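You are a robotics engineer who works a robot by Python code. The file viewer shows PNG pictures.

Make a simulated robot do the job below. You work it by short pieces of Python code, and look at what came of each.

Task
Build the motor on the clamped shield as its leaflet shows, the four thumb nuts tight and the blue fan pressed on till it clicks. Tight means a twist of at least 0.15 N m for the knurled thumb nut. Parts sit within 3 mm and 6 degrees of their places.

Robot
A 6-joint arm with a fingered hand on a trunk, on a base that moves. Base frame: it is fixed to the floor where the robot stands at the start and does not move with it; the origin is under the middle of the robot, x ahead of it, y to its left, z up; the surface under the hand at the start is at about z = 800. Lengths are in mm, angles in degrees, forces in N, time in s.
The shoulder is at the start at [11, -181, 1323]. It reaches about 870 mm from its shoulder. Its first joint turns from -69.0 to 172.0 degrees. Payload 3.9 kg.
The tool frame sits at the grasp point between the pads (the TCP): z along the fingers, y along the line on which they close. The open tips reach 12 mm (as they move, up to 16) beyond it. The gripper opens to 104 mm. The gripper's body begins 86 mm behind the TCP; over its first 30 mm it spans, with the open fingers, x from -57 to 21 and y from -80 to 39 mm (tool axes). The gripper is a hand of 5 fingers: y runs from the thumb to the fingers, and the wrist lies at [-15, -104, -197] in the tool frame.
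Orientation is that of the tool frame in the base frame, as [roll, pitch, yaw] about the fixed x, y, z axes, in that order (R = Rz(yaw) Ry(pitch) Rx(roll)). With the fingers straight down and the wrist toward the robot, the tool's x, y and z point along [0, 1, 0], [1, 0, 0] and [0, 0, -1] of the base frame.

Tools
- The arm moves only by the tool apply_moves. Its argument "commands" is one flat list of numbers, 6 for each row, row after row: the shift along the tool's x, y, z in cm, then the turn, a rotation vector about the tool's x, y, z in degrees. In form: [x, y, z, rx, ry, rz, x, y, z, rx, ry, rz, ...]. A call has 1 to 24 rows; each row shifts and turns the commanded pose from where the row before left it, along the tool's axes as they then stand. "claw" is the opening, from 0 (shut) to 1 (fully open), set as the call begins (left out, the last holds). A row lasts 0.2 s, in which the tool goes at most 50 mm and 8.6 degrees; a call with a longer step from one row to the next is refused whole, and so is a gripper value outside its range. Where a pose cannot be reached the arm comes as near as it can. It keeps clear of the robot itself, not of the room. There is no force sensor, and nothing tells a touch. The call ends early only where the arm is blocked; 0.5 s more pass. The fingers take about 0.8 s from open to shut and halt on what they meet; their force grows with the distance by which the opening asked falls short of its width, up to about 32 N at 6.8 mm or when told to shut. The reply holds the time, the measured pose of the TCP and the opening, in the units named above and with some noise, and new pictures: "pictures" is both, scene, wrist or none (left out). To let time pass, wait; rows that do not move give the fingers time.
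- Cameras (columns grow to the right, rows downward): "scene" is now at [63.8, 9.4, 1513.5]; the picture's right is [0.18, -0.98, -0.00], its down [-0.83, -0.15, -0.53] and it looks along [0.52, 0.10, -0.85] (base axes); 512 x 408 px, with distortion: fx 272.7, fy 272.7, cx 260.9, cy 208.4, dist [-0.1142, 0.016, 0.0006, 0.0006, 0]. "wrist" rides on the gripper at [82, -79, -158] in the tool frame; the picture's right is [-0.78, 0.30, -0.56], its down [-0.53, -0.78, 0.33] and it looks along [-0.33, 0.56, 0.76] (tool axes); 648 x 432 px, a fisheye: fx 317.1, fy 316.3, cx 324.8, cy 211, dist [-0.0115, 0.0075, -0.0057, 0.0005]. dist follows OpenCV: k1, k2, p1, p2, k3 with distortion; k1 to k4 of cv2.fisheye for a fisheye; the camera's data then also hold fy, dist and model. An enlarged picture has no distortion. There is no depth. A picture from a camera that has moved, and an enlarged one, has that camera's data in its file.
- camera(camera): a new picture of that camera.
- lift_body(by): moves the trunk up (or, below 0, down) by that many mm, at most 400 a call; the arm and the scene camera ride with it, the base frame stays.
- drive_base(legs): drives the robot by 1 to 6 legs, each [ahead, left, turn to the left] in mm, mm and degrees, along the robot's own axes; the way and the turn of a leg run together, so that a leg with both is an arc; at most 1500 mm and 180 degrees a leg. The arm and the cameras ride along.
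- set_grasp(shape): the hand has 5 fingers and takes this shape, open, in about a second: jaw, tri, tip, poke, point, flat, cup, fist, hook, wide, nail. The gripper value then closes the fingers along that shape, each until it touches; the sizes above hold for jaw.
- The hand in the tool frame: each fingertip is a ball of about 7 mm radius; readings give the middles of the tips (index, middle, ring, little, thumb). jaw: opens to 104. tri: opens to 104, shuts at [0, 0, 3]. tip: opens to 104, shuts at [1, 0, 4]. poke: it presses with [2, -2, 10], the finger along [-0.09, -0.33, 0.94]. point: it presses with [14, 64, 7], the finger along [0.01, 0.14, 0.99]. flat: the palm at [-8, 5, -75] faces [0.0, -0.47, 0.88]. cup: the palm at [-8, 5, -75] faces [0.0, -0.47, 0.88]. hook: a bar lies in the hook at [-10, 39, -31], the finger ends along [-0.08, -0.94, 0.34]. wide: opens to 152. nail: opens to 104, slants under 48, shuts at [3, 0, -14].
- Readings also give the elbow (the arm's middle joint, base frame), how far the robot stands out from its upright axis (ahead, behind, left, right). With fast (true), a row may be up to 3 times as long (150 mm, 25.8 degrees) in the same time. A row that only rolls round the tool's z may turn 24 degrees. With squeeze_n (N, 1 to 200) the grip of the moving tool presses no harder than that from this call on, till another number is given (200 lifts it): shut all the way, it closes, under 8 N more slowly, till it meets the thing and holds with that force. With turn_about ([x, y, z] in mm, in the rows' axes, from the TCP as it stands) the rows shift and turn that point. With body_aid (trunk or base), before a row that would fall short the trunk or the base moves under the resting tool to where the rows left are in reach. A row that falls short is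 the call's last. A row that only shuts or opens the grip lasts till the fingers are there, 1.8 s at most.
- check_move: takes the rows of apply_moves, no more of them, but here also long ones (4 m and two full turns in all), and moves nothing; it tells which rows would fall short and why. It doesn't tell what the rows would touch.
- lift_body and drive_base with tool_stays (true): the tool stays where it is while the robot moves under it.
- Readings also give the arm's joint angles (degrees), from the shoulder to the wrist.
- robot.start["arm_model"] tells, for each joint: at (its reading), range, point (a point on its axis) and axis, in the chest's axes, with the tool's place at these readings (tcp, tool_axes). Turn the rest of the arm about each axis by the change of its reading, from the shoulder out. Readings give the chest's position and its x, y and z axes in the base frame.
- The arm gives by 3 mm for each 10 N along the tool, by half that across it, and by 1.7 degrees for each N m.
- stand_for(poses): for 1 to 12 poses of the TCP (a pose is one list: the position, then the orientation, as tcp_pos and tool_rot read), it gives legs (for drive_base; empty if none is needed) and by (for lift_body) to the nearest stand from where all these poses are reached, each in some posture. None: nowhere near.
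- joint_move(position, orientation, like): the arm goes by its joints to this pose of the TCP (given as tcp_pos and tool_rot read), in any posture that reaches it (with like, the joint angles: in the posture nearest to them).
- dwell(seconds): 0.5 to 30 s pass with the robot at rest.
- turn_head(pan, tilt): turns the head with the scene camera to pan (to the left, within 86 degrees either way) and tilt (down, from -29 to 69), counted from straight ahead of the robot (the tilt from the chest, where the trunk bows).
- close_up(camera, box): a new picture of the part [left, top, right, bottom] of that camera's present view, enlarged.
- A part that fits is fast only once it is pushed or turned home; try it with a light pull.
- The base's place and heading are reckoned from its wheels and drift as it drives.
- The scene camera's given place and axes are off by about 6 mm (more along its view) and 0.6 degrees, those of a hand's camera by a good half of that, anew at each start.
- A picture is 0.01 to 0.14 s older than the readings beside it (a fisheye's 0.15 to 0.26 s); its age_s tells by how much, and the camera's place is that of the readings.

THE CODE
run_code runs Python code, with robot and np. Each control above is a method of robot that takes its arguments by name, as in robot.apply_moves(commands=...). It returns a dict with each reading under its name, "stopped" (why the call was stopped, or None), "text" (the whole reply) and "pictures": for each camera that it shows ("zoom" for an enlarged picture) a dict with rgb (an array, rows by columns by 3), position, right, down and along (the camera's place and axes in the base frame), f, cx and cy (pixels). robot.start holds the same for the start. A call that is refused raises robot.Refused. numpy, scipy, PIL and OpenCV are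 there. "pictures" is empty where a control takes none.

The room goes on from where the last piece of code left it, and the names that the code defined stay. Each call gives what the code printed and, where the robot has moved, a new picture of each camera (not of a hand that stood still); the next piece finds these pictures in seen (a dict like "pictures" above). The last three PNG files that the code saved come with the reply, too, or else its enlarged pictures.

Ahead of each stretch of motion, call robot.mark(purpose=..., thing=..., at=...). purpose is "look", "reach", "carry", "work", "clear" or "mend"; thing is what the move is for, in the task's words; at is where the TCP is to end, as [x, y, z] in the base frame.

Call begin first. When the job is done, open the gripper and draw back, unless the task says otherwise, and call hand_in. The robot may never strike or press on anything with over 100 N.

Request:
begin()

```text
The code runs in /workdir/runs/start0.
time: 0.0
tcp_pos: [476.4, -178.3, 1058.5]
tool_rot: [-179.9, -0.1, 89.9]
gripper_width: 103.8
shape: jaw
fingertips: [[6.4, 57.6, 3.8], [-10.7, 58.5, 3.4], [-27.8, 58.8, 0.4], [-43.1, 57.3, -18.5], [0.0, -59.5, 2.3]]
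joint angles: [24.2, 18.9, 0.0, 117.8, -161.2, 103.4, -171.1]
elbow: [165.5, -289.8, 1049.6]
trunk travel left (down, up): [-425.0, 32.0]
robot x, y, heading: [0.0, -0.5, -0.3]
stands out: [553.0, 284.0, 284.0, 354.0]
chest position: [-27.4, -2.6, 1321.9]
chest axes: [[1.0, 0.0, -0.0043], [0.0, 1.0, 0.0024], [0.0043, -0.0024, 1.0]]
head pan, tilt: [10.5, 57.8]
at 0 s; pictures: scene, wrist
```

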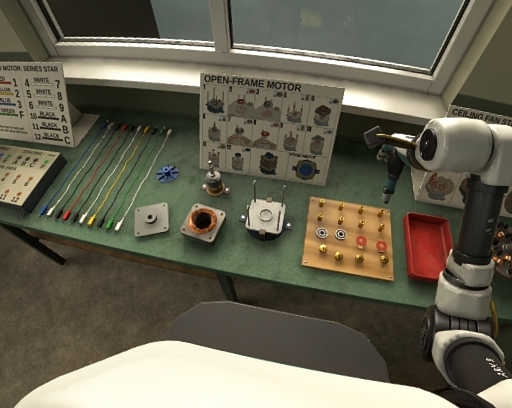

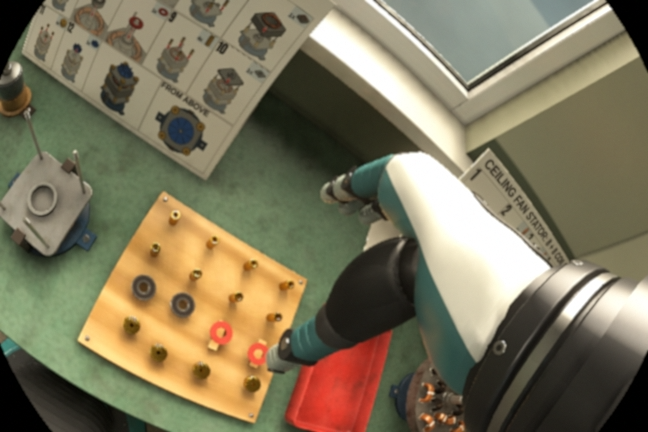

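```python
from PIL import Image
import cv2, json
print({k:(v if k!='pictures' else None) for k,v in robot.start.items()})
def save(p,name,scale=1):
    im=Image.fromarray(p['rgb'] if isinstance(p,dict) else p)
    if scale!=1: im=im.resize((int(im.width*scale),int(im.height*scale)),Image.LANCZOS)
    im.save(name)
r=robot.close_up(camera='scene',box=[195,68,350,190])
print(r['text']); z=r['pictures']['zoom']; print({k:v for k,v in z.items() if k!='rgb'}, z['rgb'].shape)
save(z,'leaf.png')
r=robot.close_up(camera='scene',box=[125,145,300,255]); save(r['pictures']['zoom'],'parts.png')
r=robot.close_up(camera='scene',box=[290,185,410,290]); save(r['pictures']['zoom'],'board.png')
```

```text
{'stopped': None, 'text': 'time: 0.0\ntcp_pos: [476.4, -178.3, 1058.5]\ntool_rot: [-179.9, -0.1, 89.9]\ngripper_width: 103.8\nshape: jaw\nfingertips: [[6.4, 57.6, 3.8], [-10.7, 58.5, 3.4], [-27.8, 58.8, 0.4], [-43.1, 57.3, -18.5], [0.0, -59.5, 2.3]]\njoint angles: [24.2, 18.9, 0.0, 117.8, -161.2, 103.4, -171.1]\nelbow: [165.5, -289.8, 1049.6]\ntrunk travel left (down, up): [-425.0, 32.0]\nrobot x, y, heading: [0.0, -0.5, -0.3]\nstands out: [553.0, 284.0, 284.0, 354.0]\nchest position: [-27.4, -2.6, 1321.9]\nchest axes: [[1.0, 0.0, -0.0043], [0.0, 1.0, 0.0024], [0.0043, -0.0024, 1.0]]\nhead pan, tilt: [10.5, 57.8]', 'time': 0.0, 'tcp_pos': [476.4, -178.3, 1058.5], 'tool_rot': [-179.9, -0.1, 89.9], 'gripper_width': 103.8, 'shape': 'jaw', 'fingertips': [[6.4, 57.6, 3.8], [-10.7, 58.5, 3.4], [-27.8, 58.8, 0.4], [-43.1, 57.3, -18.5], [0.0, -59.5, 2.3]], 'joint angles': [24.2, 18.9, 0.0, 117.8, -161.2, 103.4, -171.1], 'elbow': [165.5, -289.8, 1049.6], 'trunk travel left (down, up)': [-425.0, 32.0], 'robot x, y, heading': [0.0, -0.5, -0.3], 'stands out': [553.0, 284.0, 284.0, 354.0], 'chest position':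 [-27.4, -2.6, 1321.9], 'chest axes': [[1.0, 0.0, -0.0043], [0.0, 1.0, 0.0024], [0.0043, -0.0024, 1.0]], 'head pan, tilt': [10.5, 57.8], 'pictures': None, 'arm_model': {'at': [24.22, 18.87, 0.0, 117.84, -161.15, 103.44, -171.12], 'range': [[-66.0, 170.0], [-23.0, 147.0], [0.0, 0.0], [2.0, 144.0], [-164.0, 164.0], [-115.0, 115.0], [-172.0, 172.0]], 'point': [[38.9, -108.4, 1.3], [38.9, -178.1, 1.5], [77.5, -210.4, -84.1], [194.8, -285.8, -271.4], [278.4, -279.5, -214.2], [399.5, -187.1, -62.4], [432.8, -187.2, -106.1]], 'axis': [[0.0, -1.0, 0.0024], [-0.9117, -0.001, -0.411], [0.0, 0.0, 0.0], [-0.1329, -0.9455, 0.2972], [0.6245, 0.1529, 0.7659], [-0.1229, 0.9877, -0.097], [0.605, -0.003, -0.7962]], 'slides': [False, False, False, False, False, False, False], 'tcp': [504.7, -172.8, -259.2], 'tool_axes': [[0.0001, 1.0, -0.0037], [1.0, -0.0001, 0.004], [0.004, -0.0037, -1.0]]}}
3.16 times; it has an f, cx and cy of its own
{'position': array([  63.8,    9.4, 1513.5]), 'right': array([ 0.1816, -0.9834, -0.0032]), 'down': array([-0.8349, -0.1524, -0.5289]), 'along': array([ 0.5197,  0.0987, -0.8487]), 'f': 863.0, 'cx': 217.1, 'cy': 466.4, 'age_s': 0.028} (410, 512, 3)
at 0 s; pictures: leaf.png, parts.png, board.png
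```

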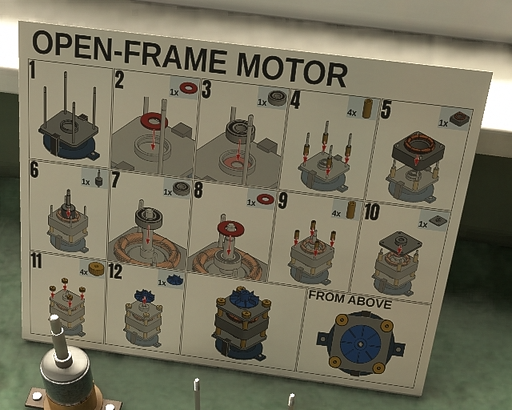

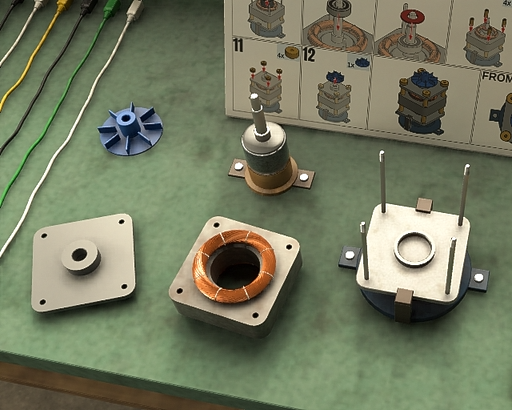

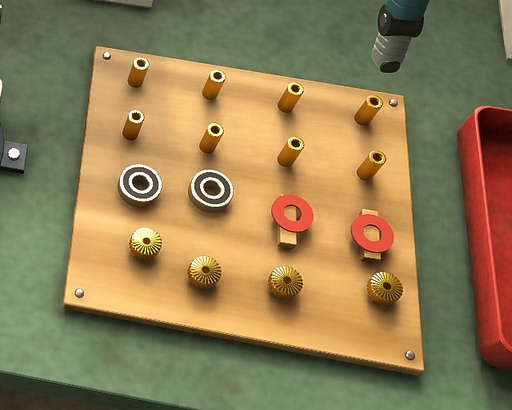

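```python
def zoom(box,name,cam='scene',scale=2):
    r=robot.close_up(camera=cam,box=box); z=r['pictures']['zoom']; save(z,name,scale); return z
zoom([197,85,277,149],'l1.png')
zoom([262,90,342,154],'l2.png')
zoom([197,120,277,184],'l3.png')
```

```text
at 0 s; pictures: l1.png, l2.png, l3.png
```

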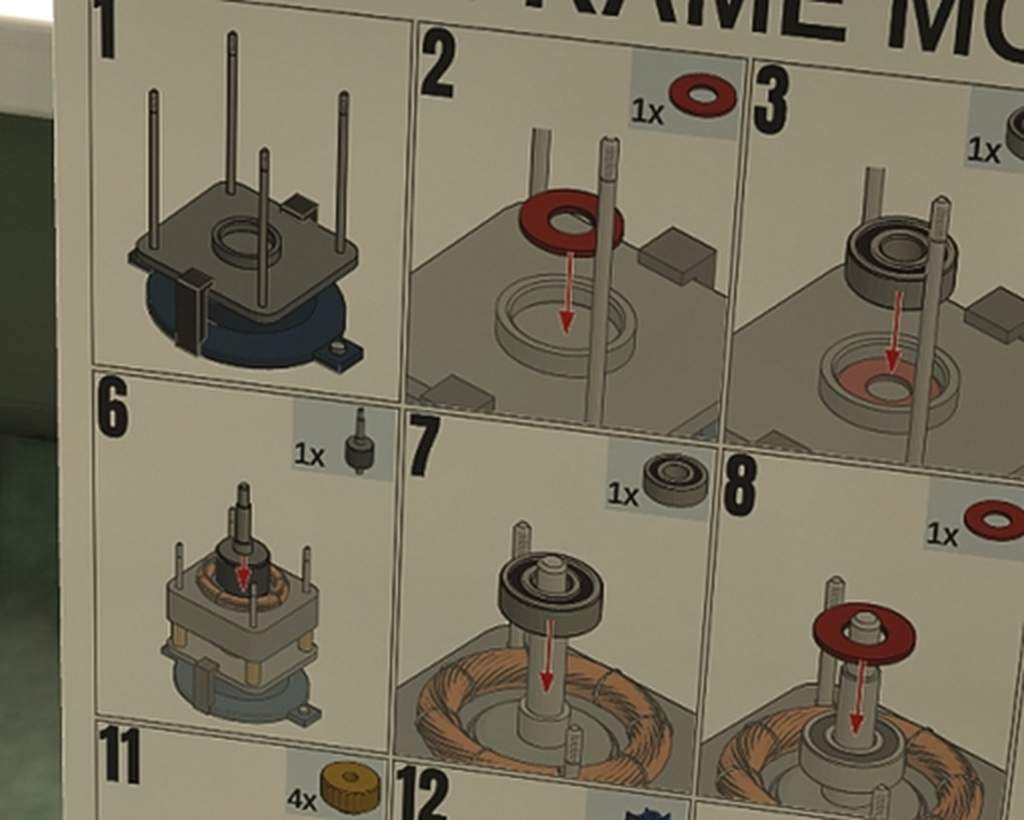

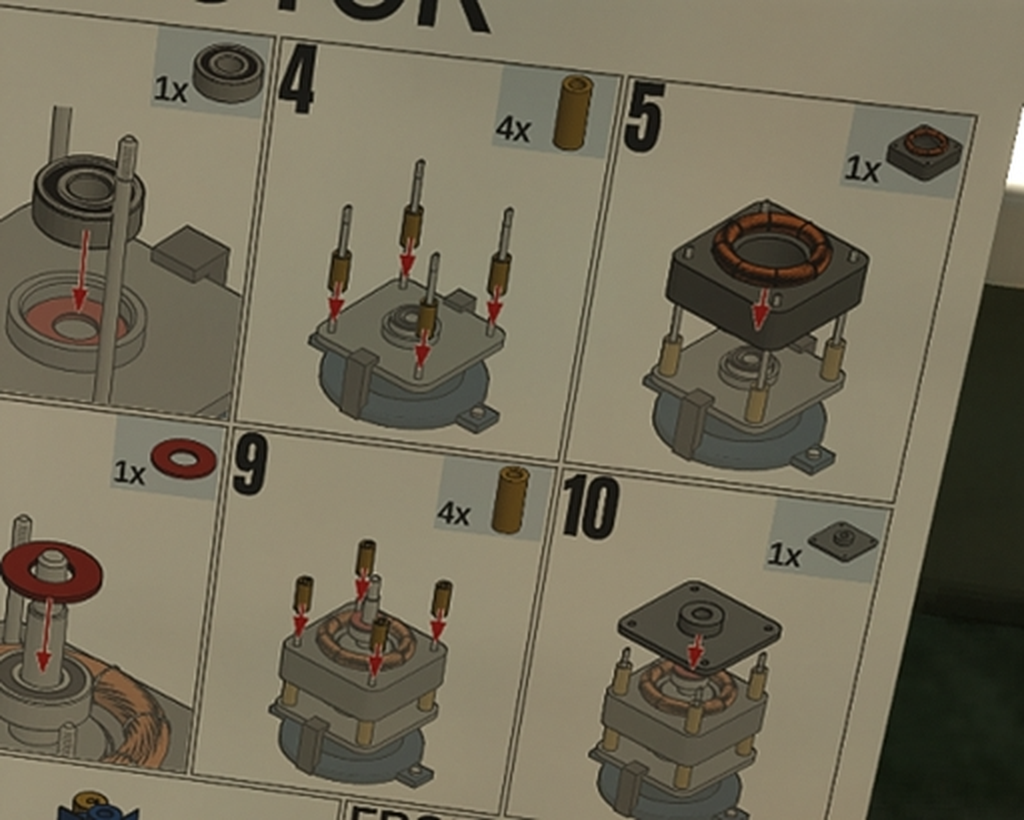

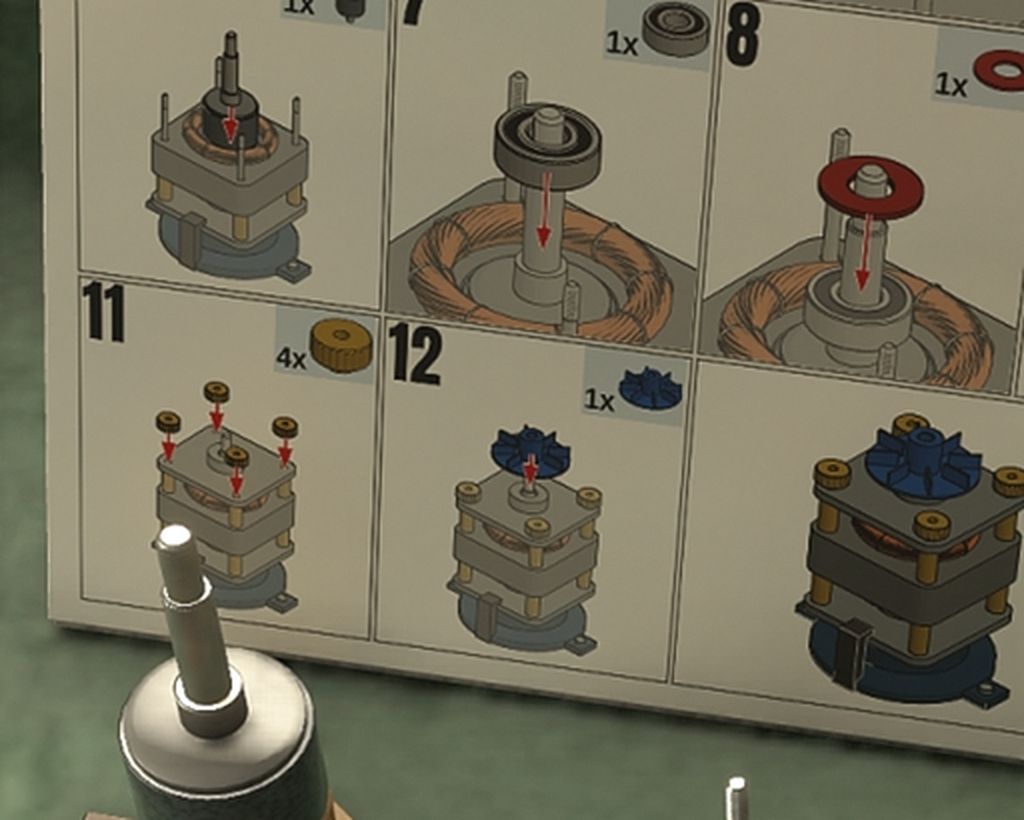

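```python
zoom([255,125,335,189],'l4.png')
zoom([20,0,200,120],'l5.png','wrist',1.6)
zoom([140,0,320,180],'l6.png','wrist',1.6)
```

```text
at 0 s; pictures: l4.png, l5.png, l6.png
```

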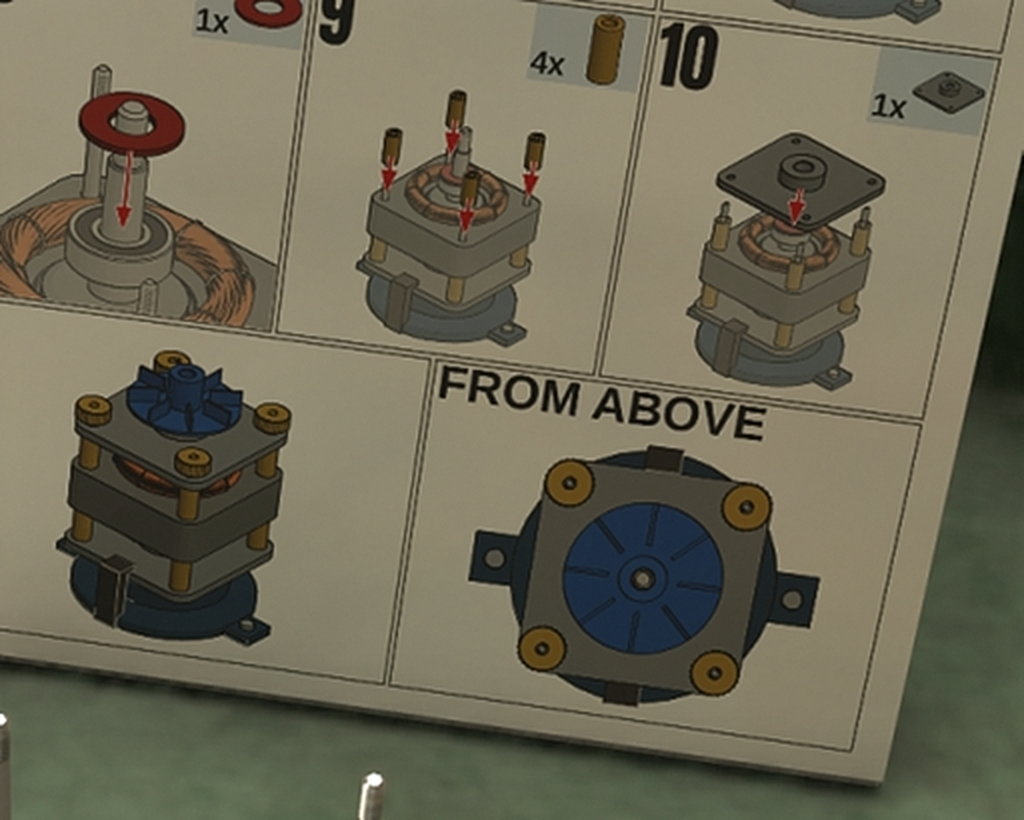

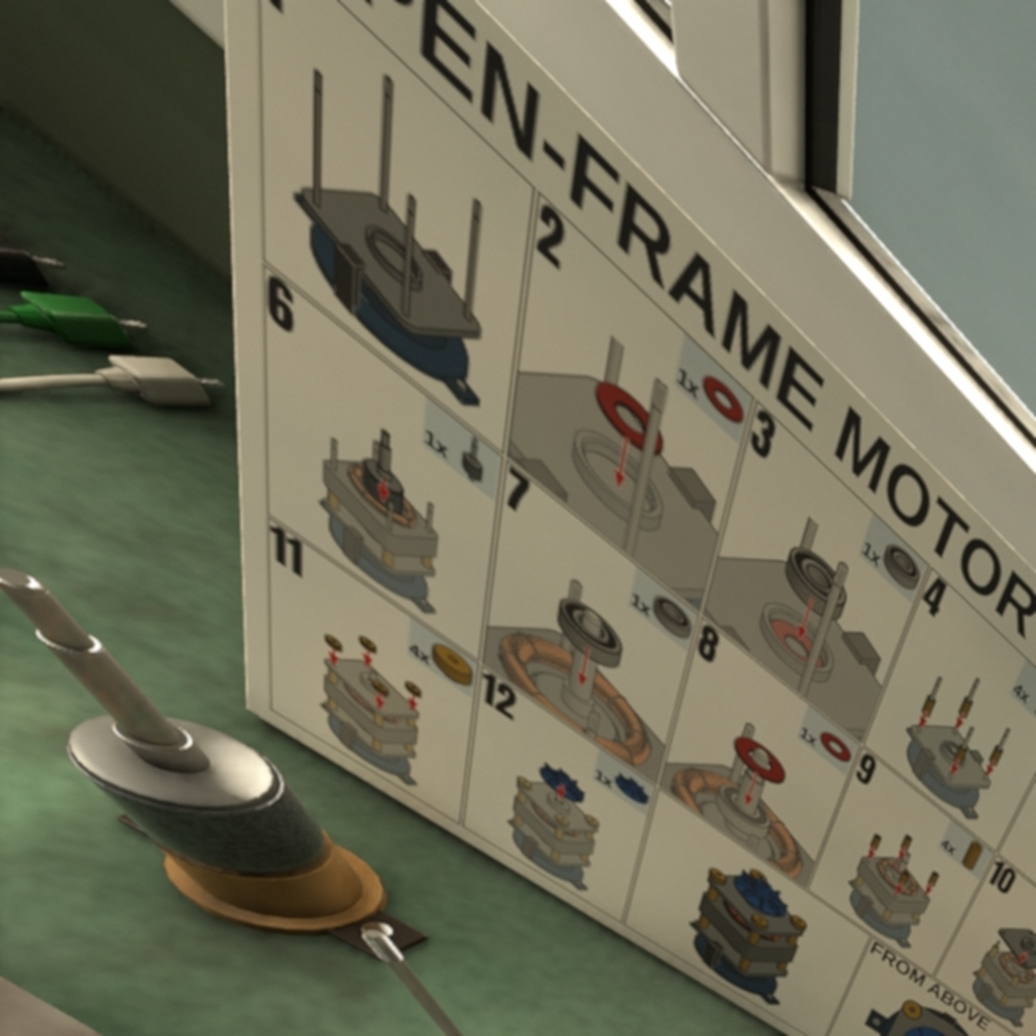

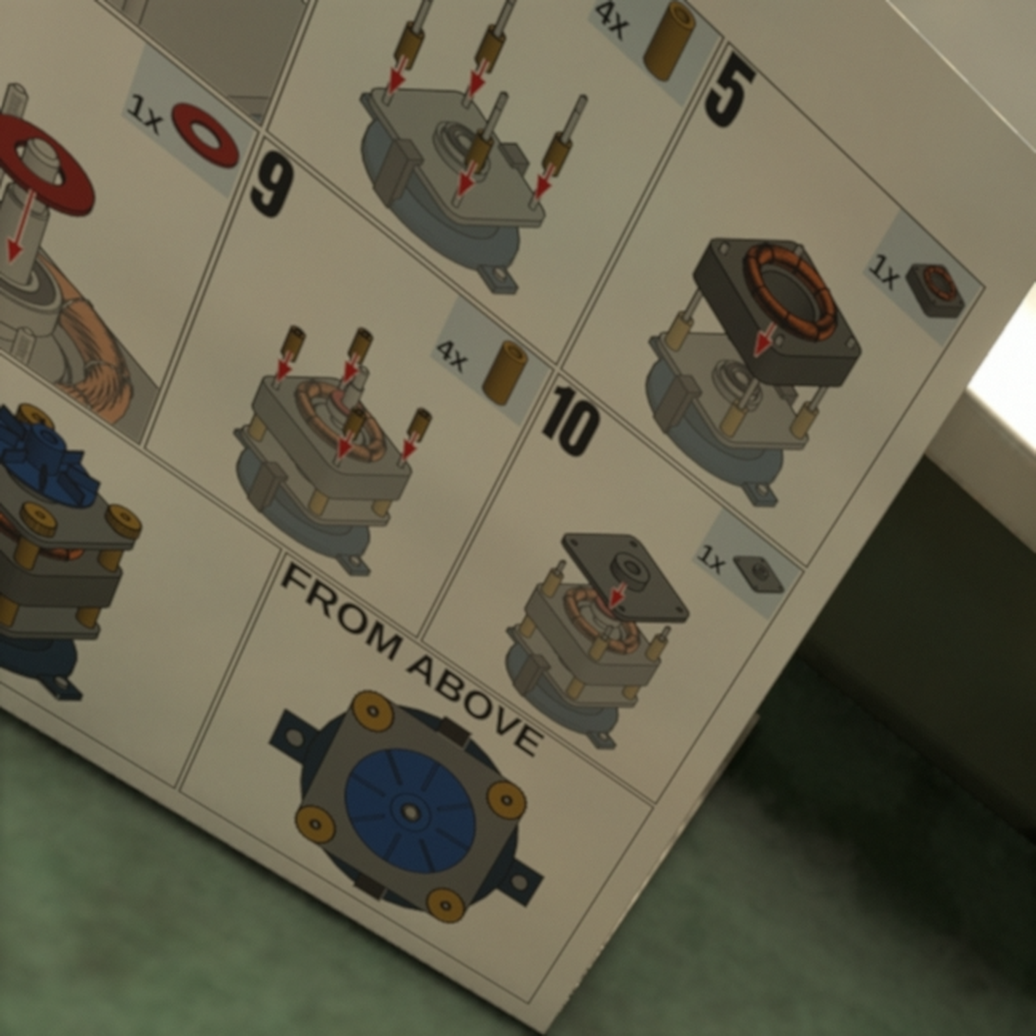

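```python
from scipy.spatial.transform import Rotation as Rot
from scipy.optimize import least_squares
import pickle,time
PICS={}
def zoom(box,name,cam='scene',scale=2,show=True):
    r=robot.close_up(camera=cam,box=[float(b) for b in box]); z=dict(r['pictures']['zoom']); z['cam']=cam; z['scale']=scale
    z['read']={k:v for k,v in r.items() if k not in('pictures','text')}
    PICS[name]=z
    if show: save(z,name+'.png',scale)
    return z
z=zoom([225,175,310,243],'s_base')
print({k:v for k,v in z.items() if k!='rgb'})
z=zoom([0,100,110,270],'w_base','wrist',1.5)
print({k:v for k,v in z.items() if k!='rgb'},z['rgb'].shape)
z=zoom([70,180,320,430],'w_board','wrist',1.5)
print({k:v for k,v in z.items() if k!='rgb'},z['rgb'].shape)
for i in range(5):
    r=robot.camera(camera='wrist'); p=r['pictures']['wrist']; print(r.keys(), r.get('tcp_pos'),r.get('tool_rot'),p['position'],p['along'],p['right'])
```

```text
{'position': array([  63.8,    9.4, 1513.5]), 'right': array([ 0.1816, -0.9834, -0.0032]), 'down': array([-0.8349, -0.1524, -0.5289]), 'along': array([ 0.5197,  0.0987, -0.8487]), 'f': 1632.5, 'cx': 215.9, 'cy': 201.1, 'age_s': 0.028, 'cam': 'scene', 'scale': 2, 'read': {'stopped': None, '5.99 times; it has an f, cx and cy of its own': ''}}
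{'position': array([ 397.3,  -96.1, 1217.6]), 'right': array([ 0.2974, -0.7761,  0.556 ]), 'down': array([-0.7769, -0.5352, -0.3315]), 'along': array([ 0.5549, -0.3334, -0.7622]), 'f': 630.6, 'cx': 1159.5, 'cy': 423.4, 'age_s': 0.223, 'cam': 'wrist', 'scale': 1.5, 'read': {'stopped': None, '1.99 times; it has an f, cx and cy of its own': ''}} (648, 648, 3)
{'position': array([ 397.3,  -96.1, 1217.6]), 'right': array([ 0.2974, -0.7761,  0.556 ]), 'down': array([-0.7769, -0.5352, -0.3315]), 'along': array([ 0.5549, -0.3334, -0.7622]), 'f': 470.5, 'cx': 655.0, 'cy': 71.7, 'age_s': 0.223, 'cam': 'wrist', 'scale': 1.5, 'read': {'stopped': None, '1.48 times; it has an f, cx and cy of its own': ''}} (648, 648, 3)
dict_keys(['stopped', 'text', 'taken', 'pictures']) None None [ 397.3  -96.1 1217.6] [ 0.5549 -0.3334 -0.7622] [ 0.2974 -0.7761  0.556 ]
dict_keys(['stopped', 'text', 'taken', 'pictures']) None None [ 397.3  -96.1 1217.6] [ 0.5549 -0.3334 -0.7622] [ 0.2974 -0.7761  0.556 ]
dict_keys(['stopped', 'text', 'taken', 'pictures']) None None [ 397.3  -96.1 1217.6] [ 0.5549 -0.3334 -0.7622] [ 0.2974 -0.7761  0.556 ]
dict_keys(['stopped', 'text', 'taken', 'pictures']) None None [ 397.3  -96.1 1217.6] [ 0.5549 -0.3334 -0.7622] [ 0.2974 -0.7761  0.556 ]
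dict_keys(['stopped', 'text', 'taken', 'pictures']) None None [ 397.3  -96.1 1217.6] [ 0.5549 -0.3334 -0.7622] [ 0.2974 -0.7761  0.556 ]
at 0 s; pictures: s_base.png, w_base.png, w_board.png
```

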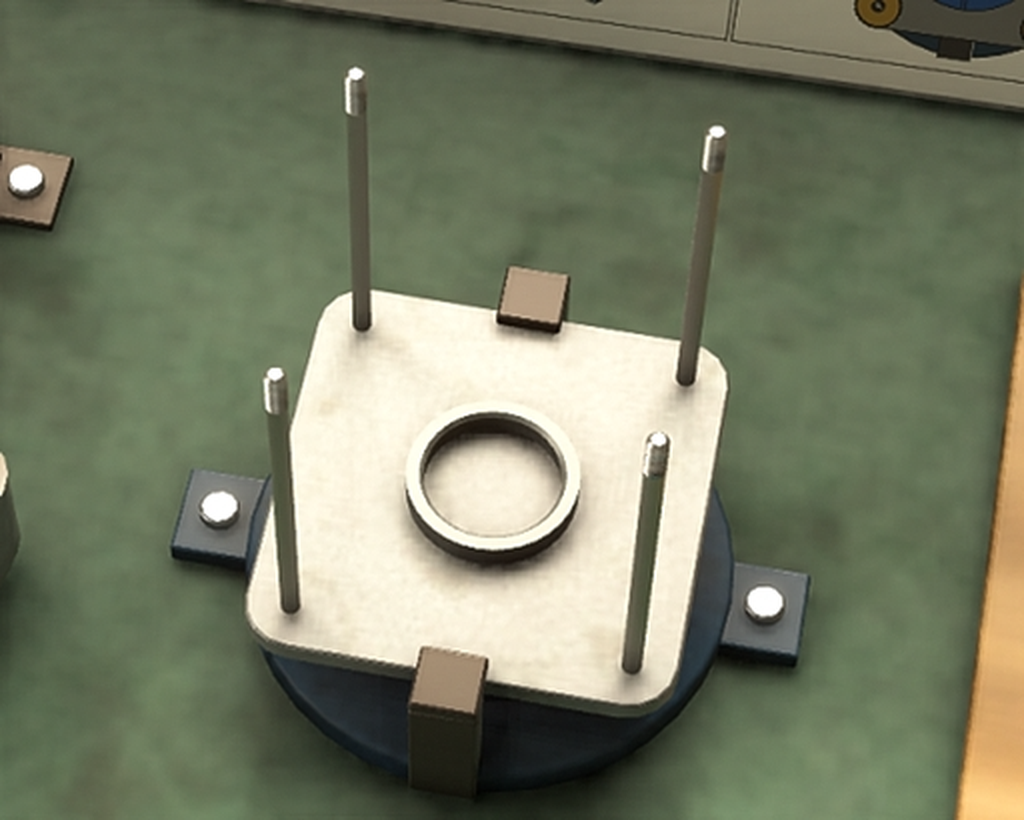

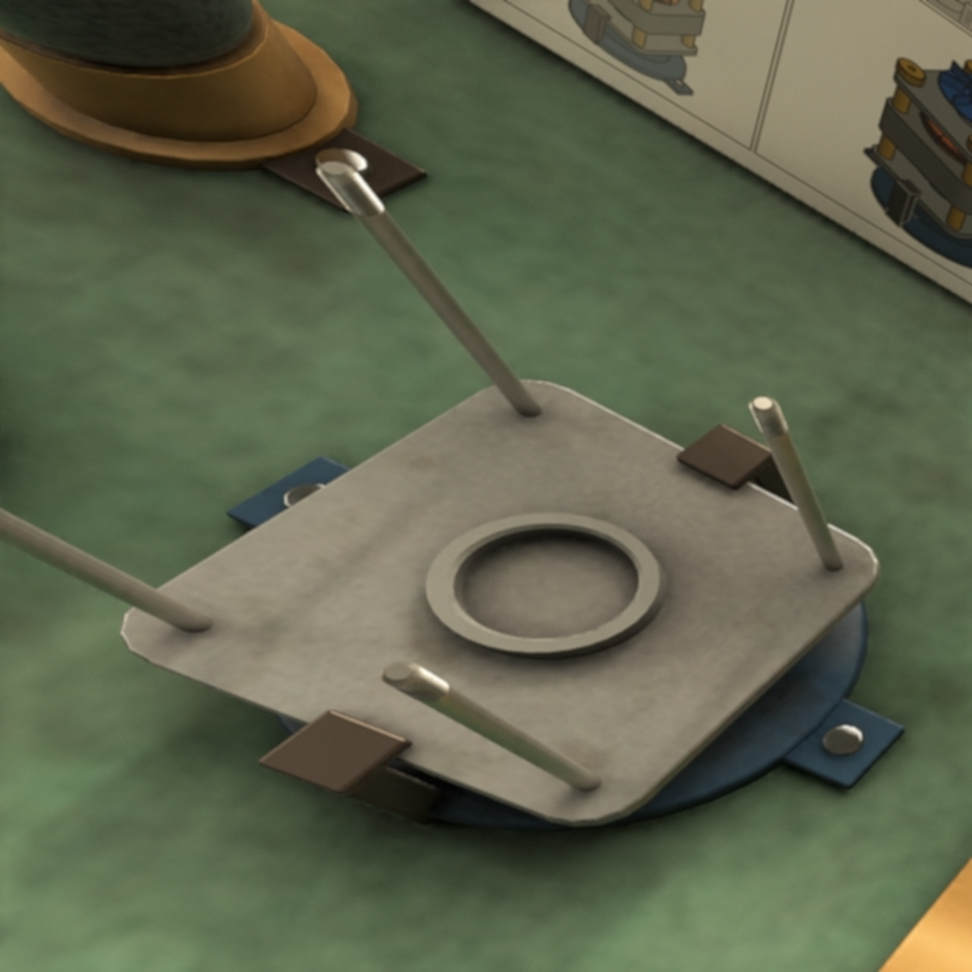

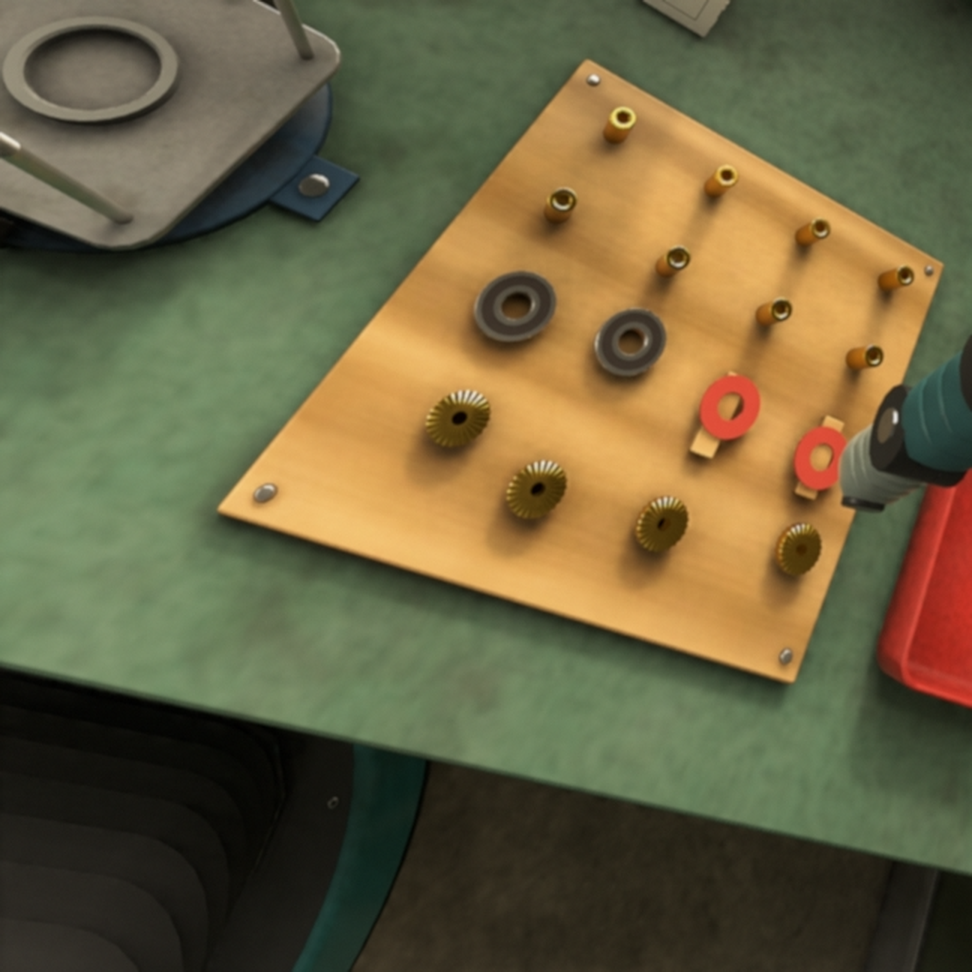

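```python
zoom([295,188,380,256],'s_b1')
zoom([325,222,410,290],'s_b2')
zoom([295,218,380,286],'s_b3')
```

```text
at 0 s; pictures: s_b1.png, s_b2.png, s_b3.png
```

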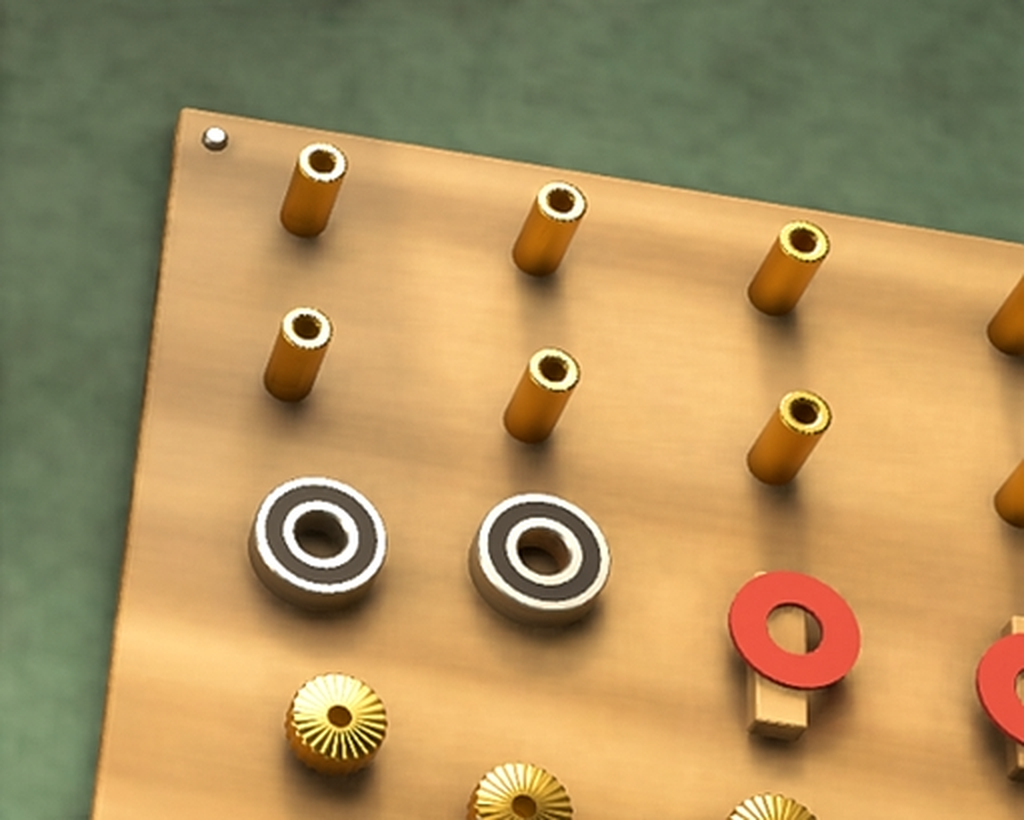

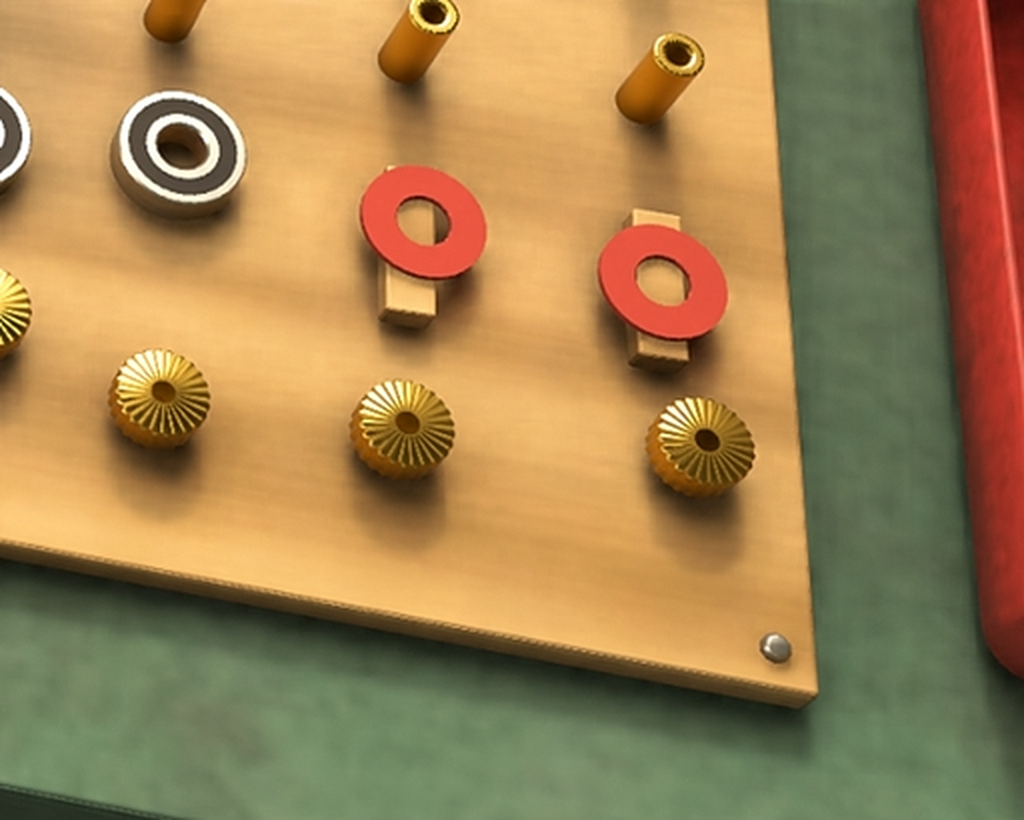

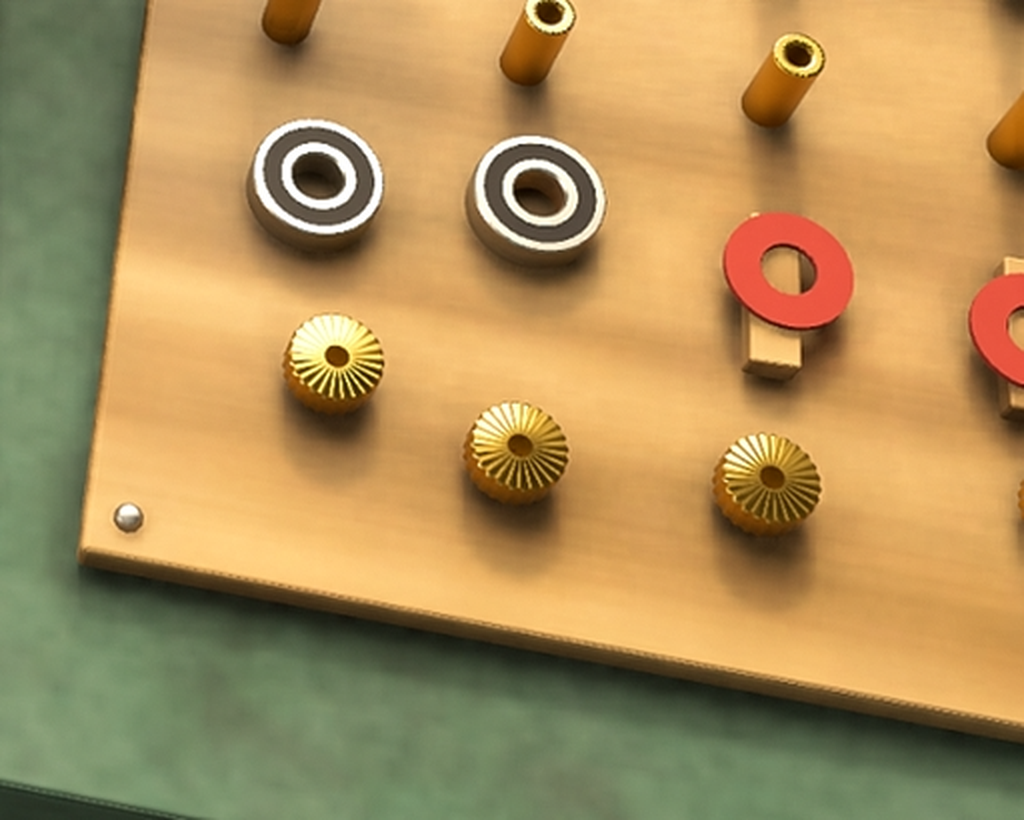

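```python
zoom([160,188,245,256],'s_stator')
zoom([112,186,197,254],'s_shield')
zoom([150,138,235,206],'s_rotor')
zoom([325,188,410,256],'s_b4',show=False)
```

```text
at 0 s; pictures: s_stator.png, s_shield.png, s_rotor.png
```

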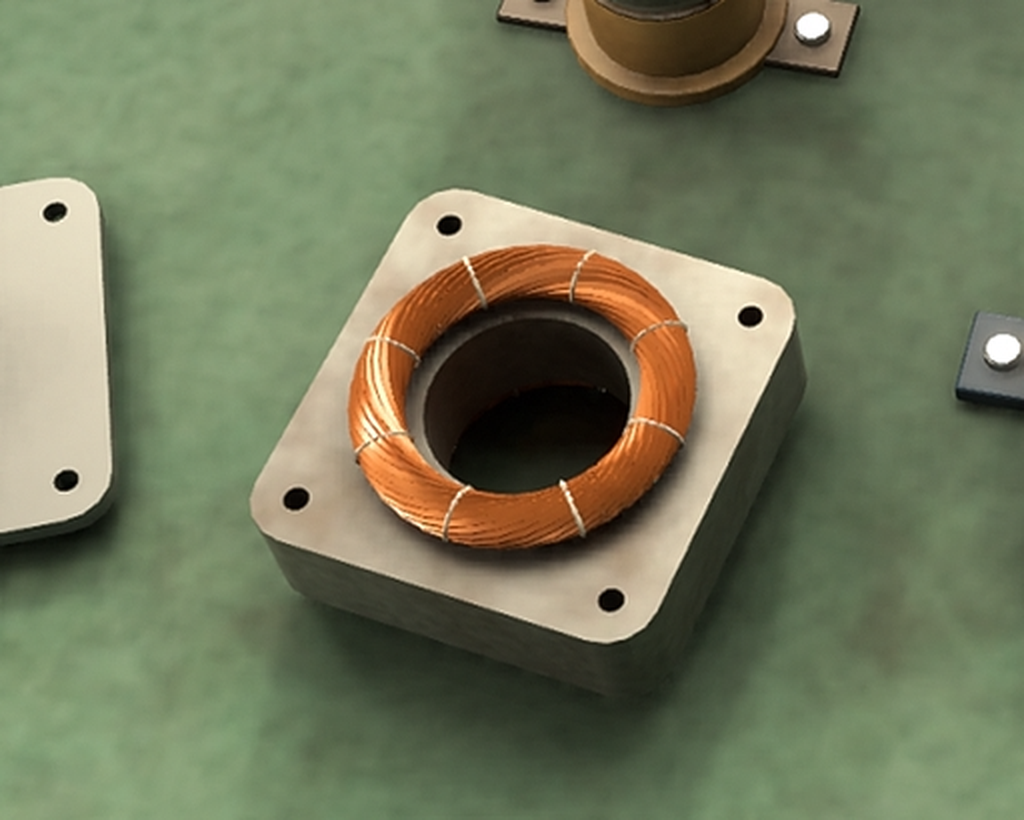

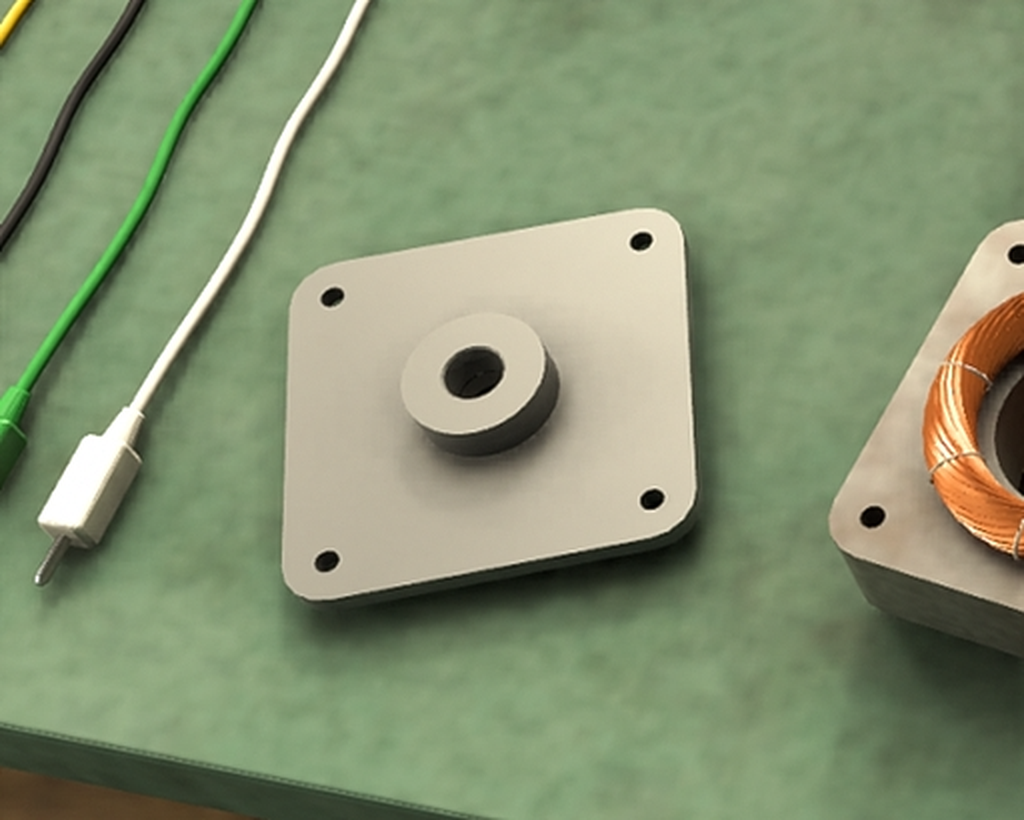

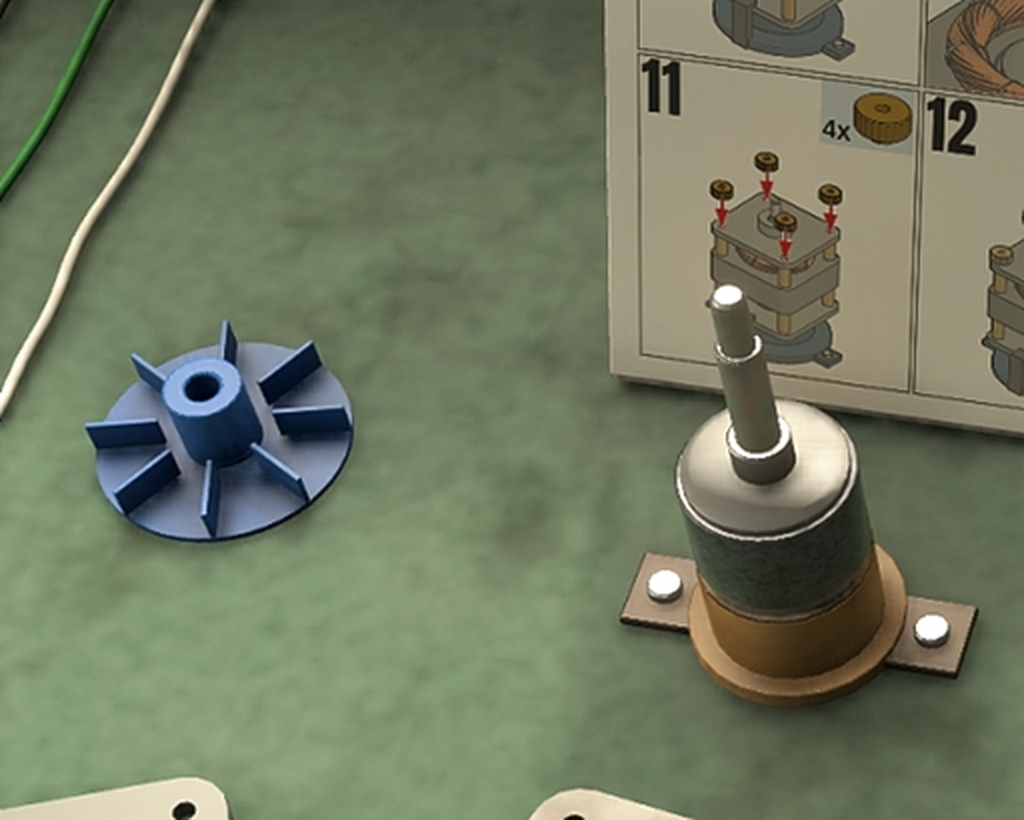

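```python
np.set_printoptions(precision=2,suppress=True,linewidth=150)
def camR(z):
    R=np.array([z['right'],z['down'],z['along']]).T
    U,S,Vt=np.linalg.svd(R); return U@Vt
def ray(name,x,y):
    z=PICS[name]; s=z['scale']; u=(x+.5)/s-.5; v=(y+.5)/s-.5
    d=camR(z)@np.array([(u-z['cx'])/z['f'],(v-z['cy'])/z['f'],1]); return np.array(z['position'],float),d/np.linalg.norm(d)
def tri(rays):
    A=np.zeros((3,3));b=np.zeros(3)
    for o,d in rays:
        M=np.eye(3)-np.outer(d,d);A+=M;b+=M@o
    p=np.linalg.solve(A,b)
    return p,[round(float(np.linalg.norm(np.cross(p-o,d))),2) for o,d in rays]
def onz(name,x,y,z):
    o,d=ray(name,x,y); return o+d*(z-o[2])/d[2]
P={
'rodFL_top':[('s_base',356,73),('w_base',335,168)],
'rodFR_top':[('s_base',716,131),('w_base',763,404)],
'rodNR_top':[('s_base',658,438),('w_base',398,672)],
'rodFL_b':[('s_base',361,324),('w_base',530,409)],
'rodFR_b':[('s_base',686,379),('w_base',833,565)],
'rodNR_b':[('s_base',632,667),('w_base',587,783)],
'rodNL_b':[('s_base',290,606),('w_base',199,623)],
'seat':[('s_base',493,476),('w_base',546,581)],
'screwR':[('s_base',764,603),('w_base',842,739)],
'bscrew1':[('s_b1',215,137),('w_board',593,79)],
'bscrew2':[('s_b3',128,516),('w_board',264,492)],
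'bscrew3':[('s_b2',776,647),('w_board',785,656)],
'sp1':[('s_b1',323,161),('w_board',623,117)],
'sp2':[('s_b1',561,201),('w_board',727,175)],
'sp3':[('s_b1',805,241),('w_board',820,229)],
'sp5':[('s_b1',307,327),('w_board',563,198)],
'sp6':[('s_b1',555,369),('w_board',678,257)],
'sp7':[('s_b1',806,411),('w_board',780,308)],
'sp8':[('s_b2',679,54),('w_board',873,355)],
'brg1':[('s_b1',320,534),('w_board',516,305)],
'brg2':[('s_b1',544,552),('w_board',631,341)],
'w1':[('s_b1',794,629),('w_board',730,407)],
'w2':[('s_b2',662,281),('w_board',821,458)],
'n1':[('s_b3',337,356),('w_board',459,417)],
'n2':[('s_b3',519,445),('w_board',537,488)],
'n3':[('s_b3',771,476),('w_board',662,524)],
'n4':[('s_b2',707,439),('w_board',801,549)],
}
for k,v in P.items(): print(k,*tri([ray(*o) for o in v]))
```

```text
rodFL_top [490.15 107.12 949.47] [0.88, 0.88]
rodFR_top [488.19  28.85 951.81] [2.25, 2.25]
rodNR_top [413.4   30.83 946.29] [2.91, 2.91]
rodFL_b [490.43 108.96 851.17] [2.15, 2.15]
rodFR_b [488.91  30.21 852.75] [3.56, 3.56]
rodNR_b [412.91  32.04 846.53] [3.82, 3.82]
rodNL_b [413.86 111.17 846.03] [2.36, 2.36]
seat [451.34  70.37 856.49] [3.03, 3.03]
screwR [451.64   4.4  816.53] [4.19, 4.19]
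bscrew1 [549.61 -57.21 827.95] [5.32, 5.32]
bscrew2 [349.34 -55.8  809.82] [4.8, 4.8]
bscrew3 [ 349.49 -294.4   791.81] [5.21, 5.21]
sp1 [531.71 -81.57 849.63] [5.72, 5.72]
sp2 [ 536.76 -141.46  838.77] [6.63, 6.63]
sp3 [ 542.43 -204.98  825.8 ] [6.91, 6.91]
sp5 [486.62 -81.48 842.12] [5.83, 5.83]
sp6 [ 488.82 -142.02  834.94] [6.49, 6.49]
sp7 [ 493.08 -204.95  823.72] [7.05, 7.05]
sp8 [ 497.45 -271.29  811.86] [6.37, 6.37]
brg1 [440.9  -91.4  820.92] [5.58, 5.58]
brg2 [ 448.11 -145.37  815.18] [6.27, 6.27]
w1 [ 440.98 -207.52  806.98] [6.06, 6.06]
w2 [ 437.58 -268.9   800.31] [5.66, 5.66]
n1 [393.58 -98.87 820.8 ] [5.52, 5.52]
n2 [ 379.89 -142.51  816.48] [5.72, 5.72]
n3 [ 383.62 -201.38  812.29] [5.93, 5.93]
n4 [ 394.64 -276.08  804.05] [5.52, 5.52]
at 0 s; pictures: none, as the robot has not moved
```

```python
zoom([345,105,465,215],'s_hand0')
zoom([250,130,600,420],'w_hand0','wrist',1.5)
zoom([250,320,330,400],'w_thumb0','wrist',1.0)
```

```text
at 0 s; pictures: s_hand0.png, w_hand0.png, w_thumb0.png
```

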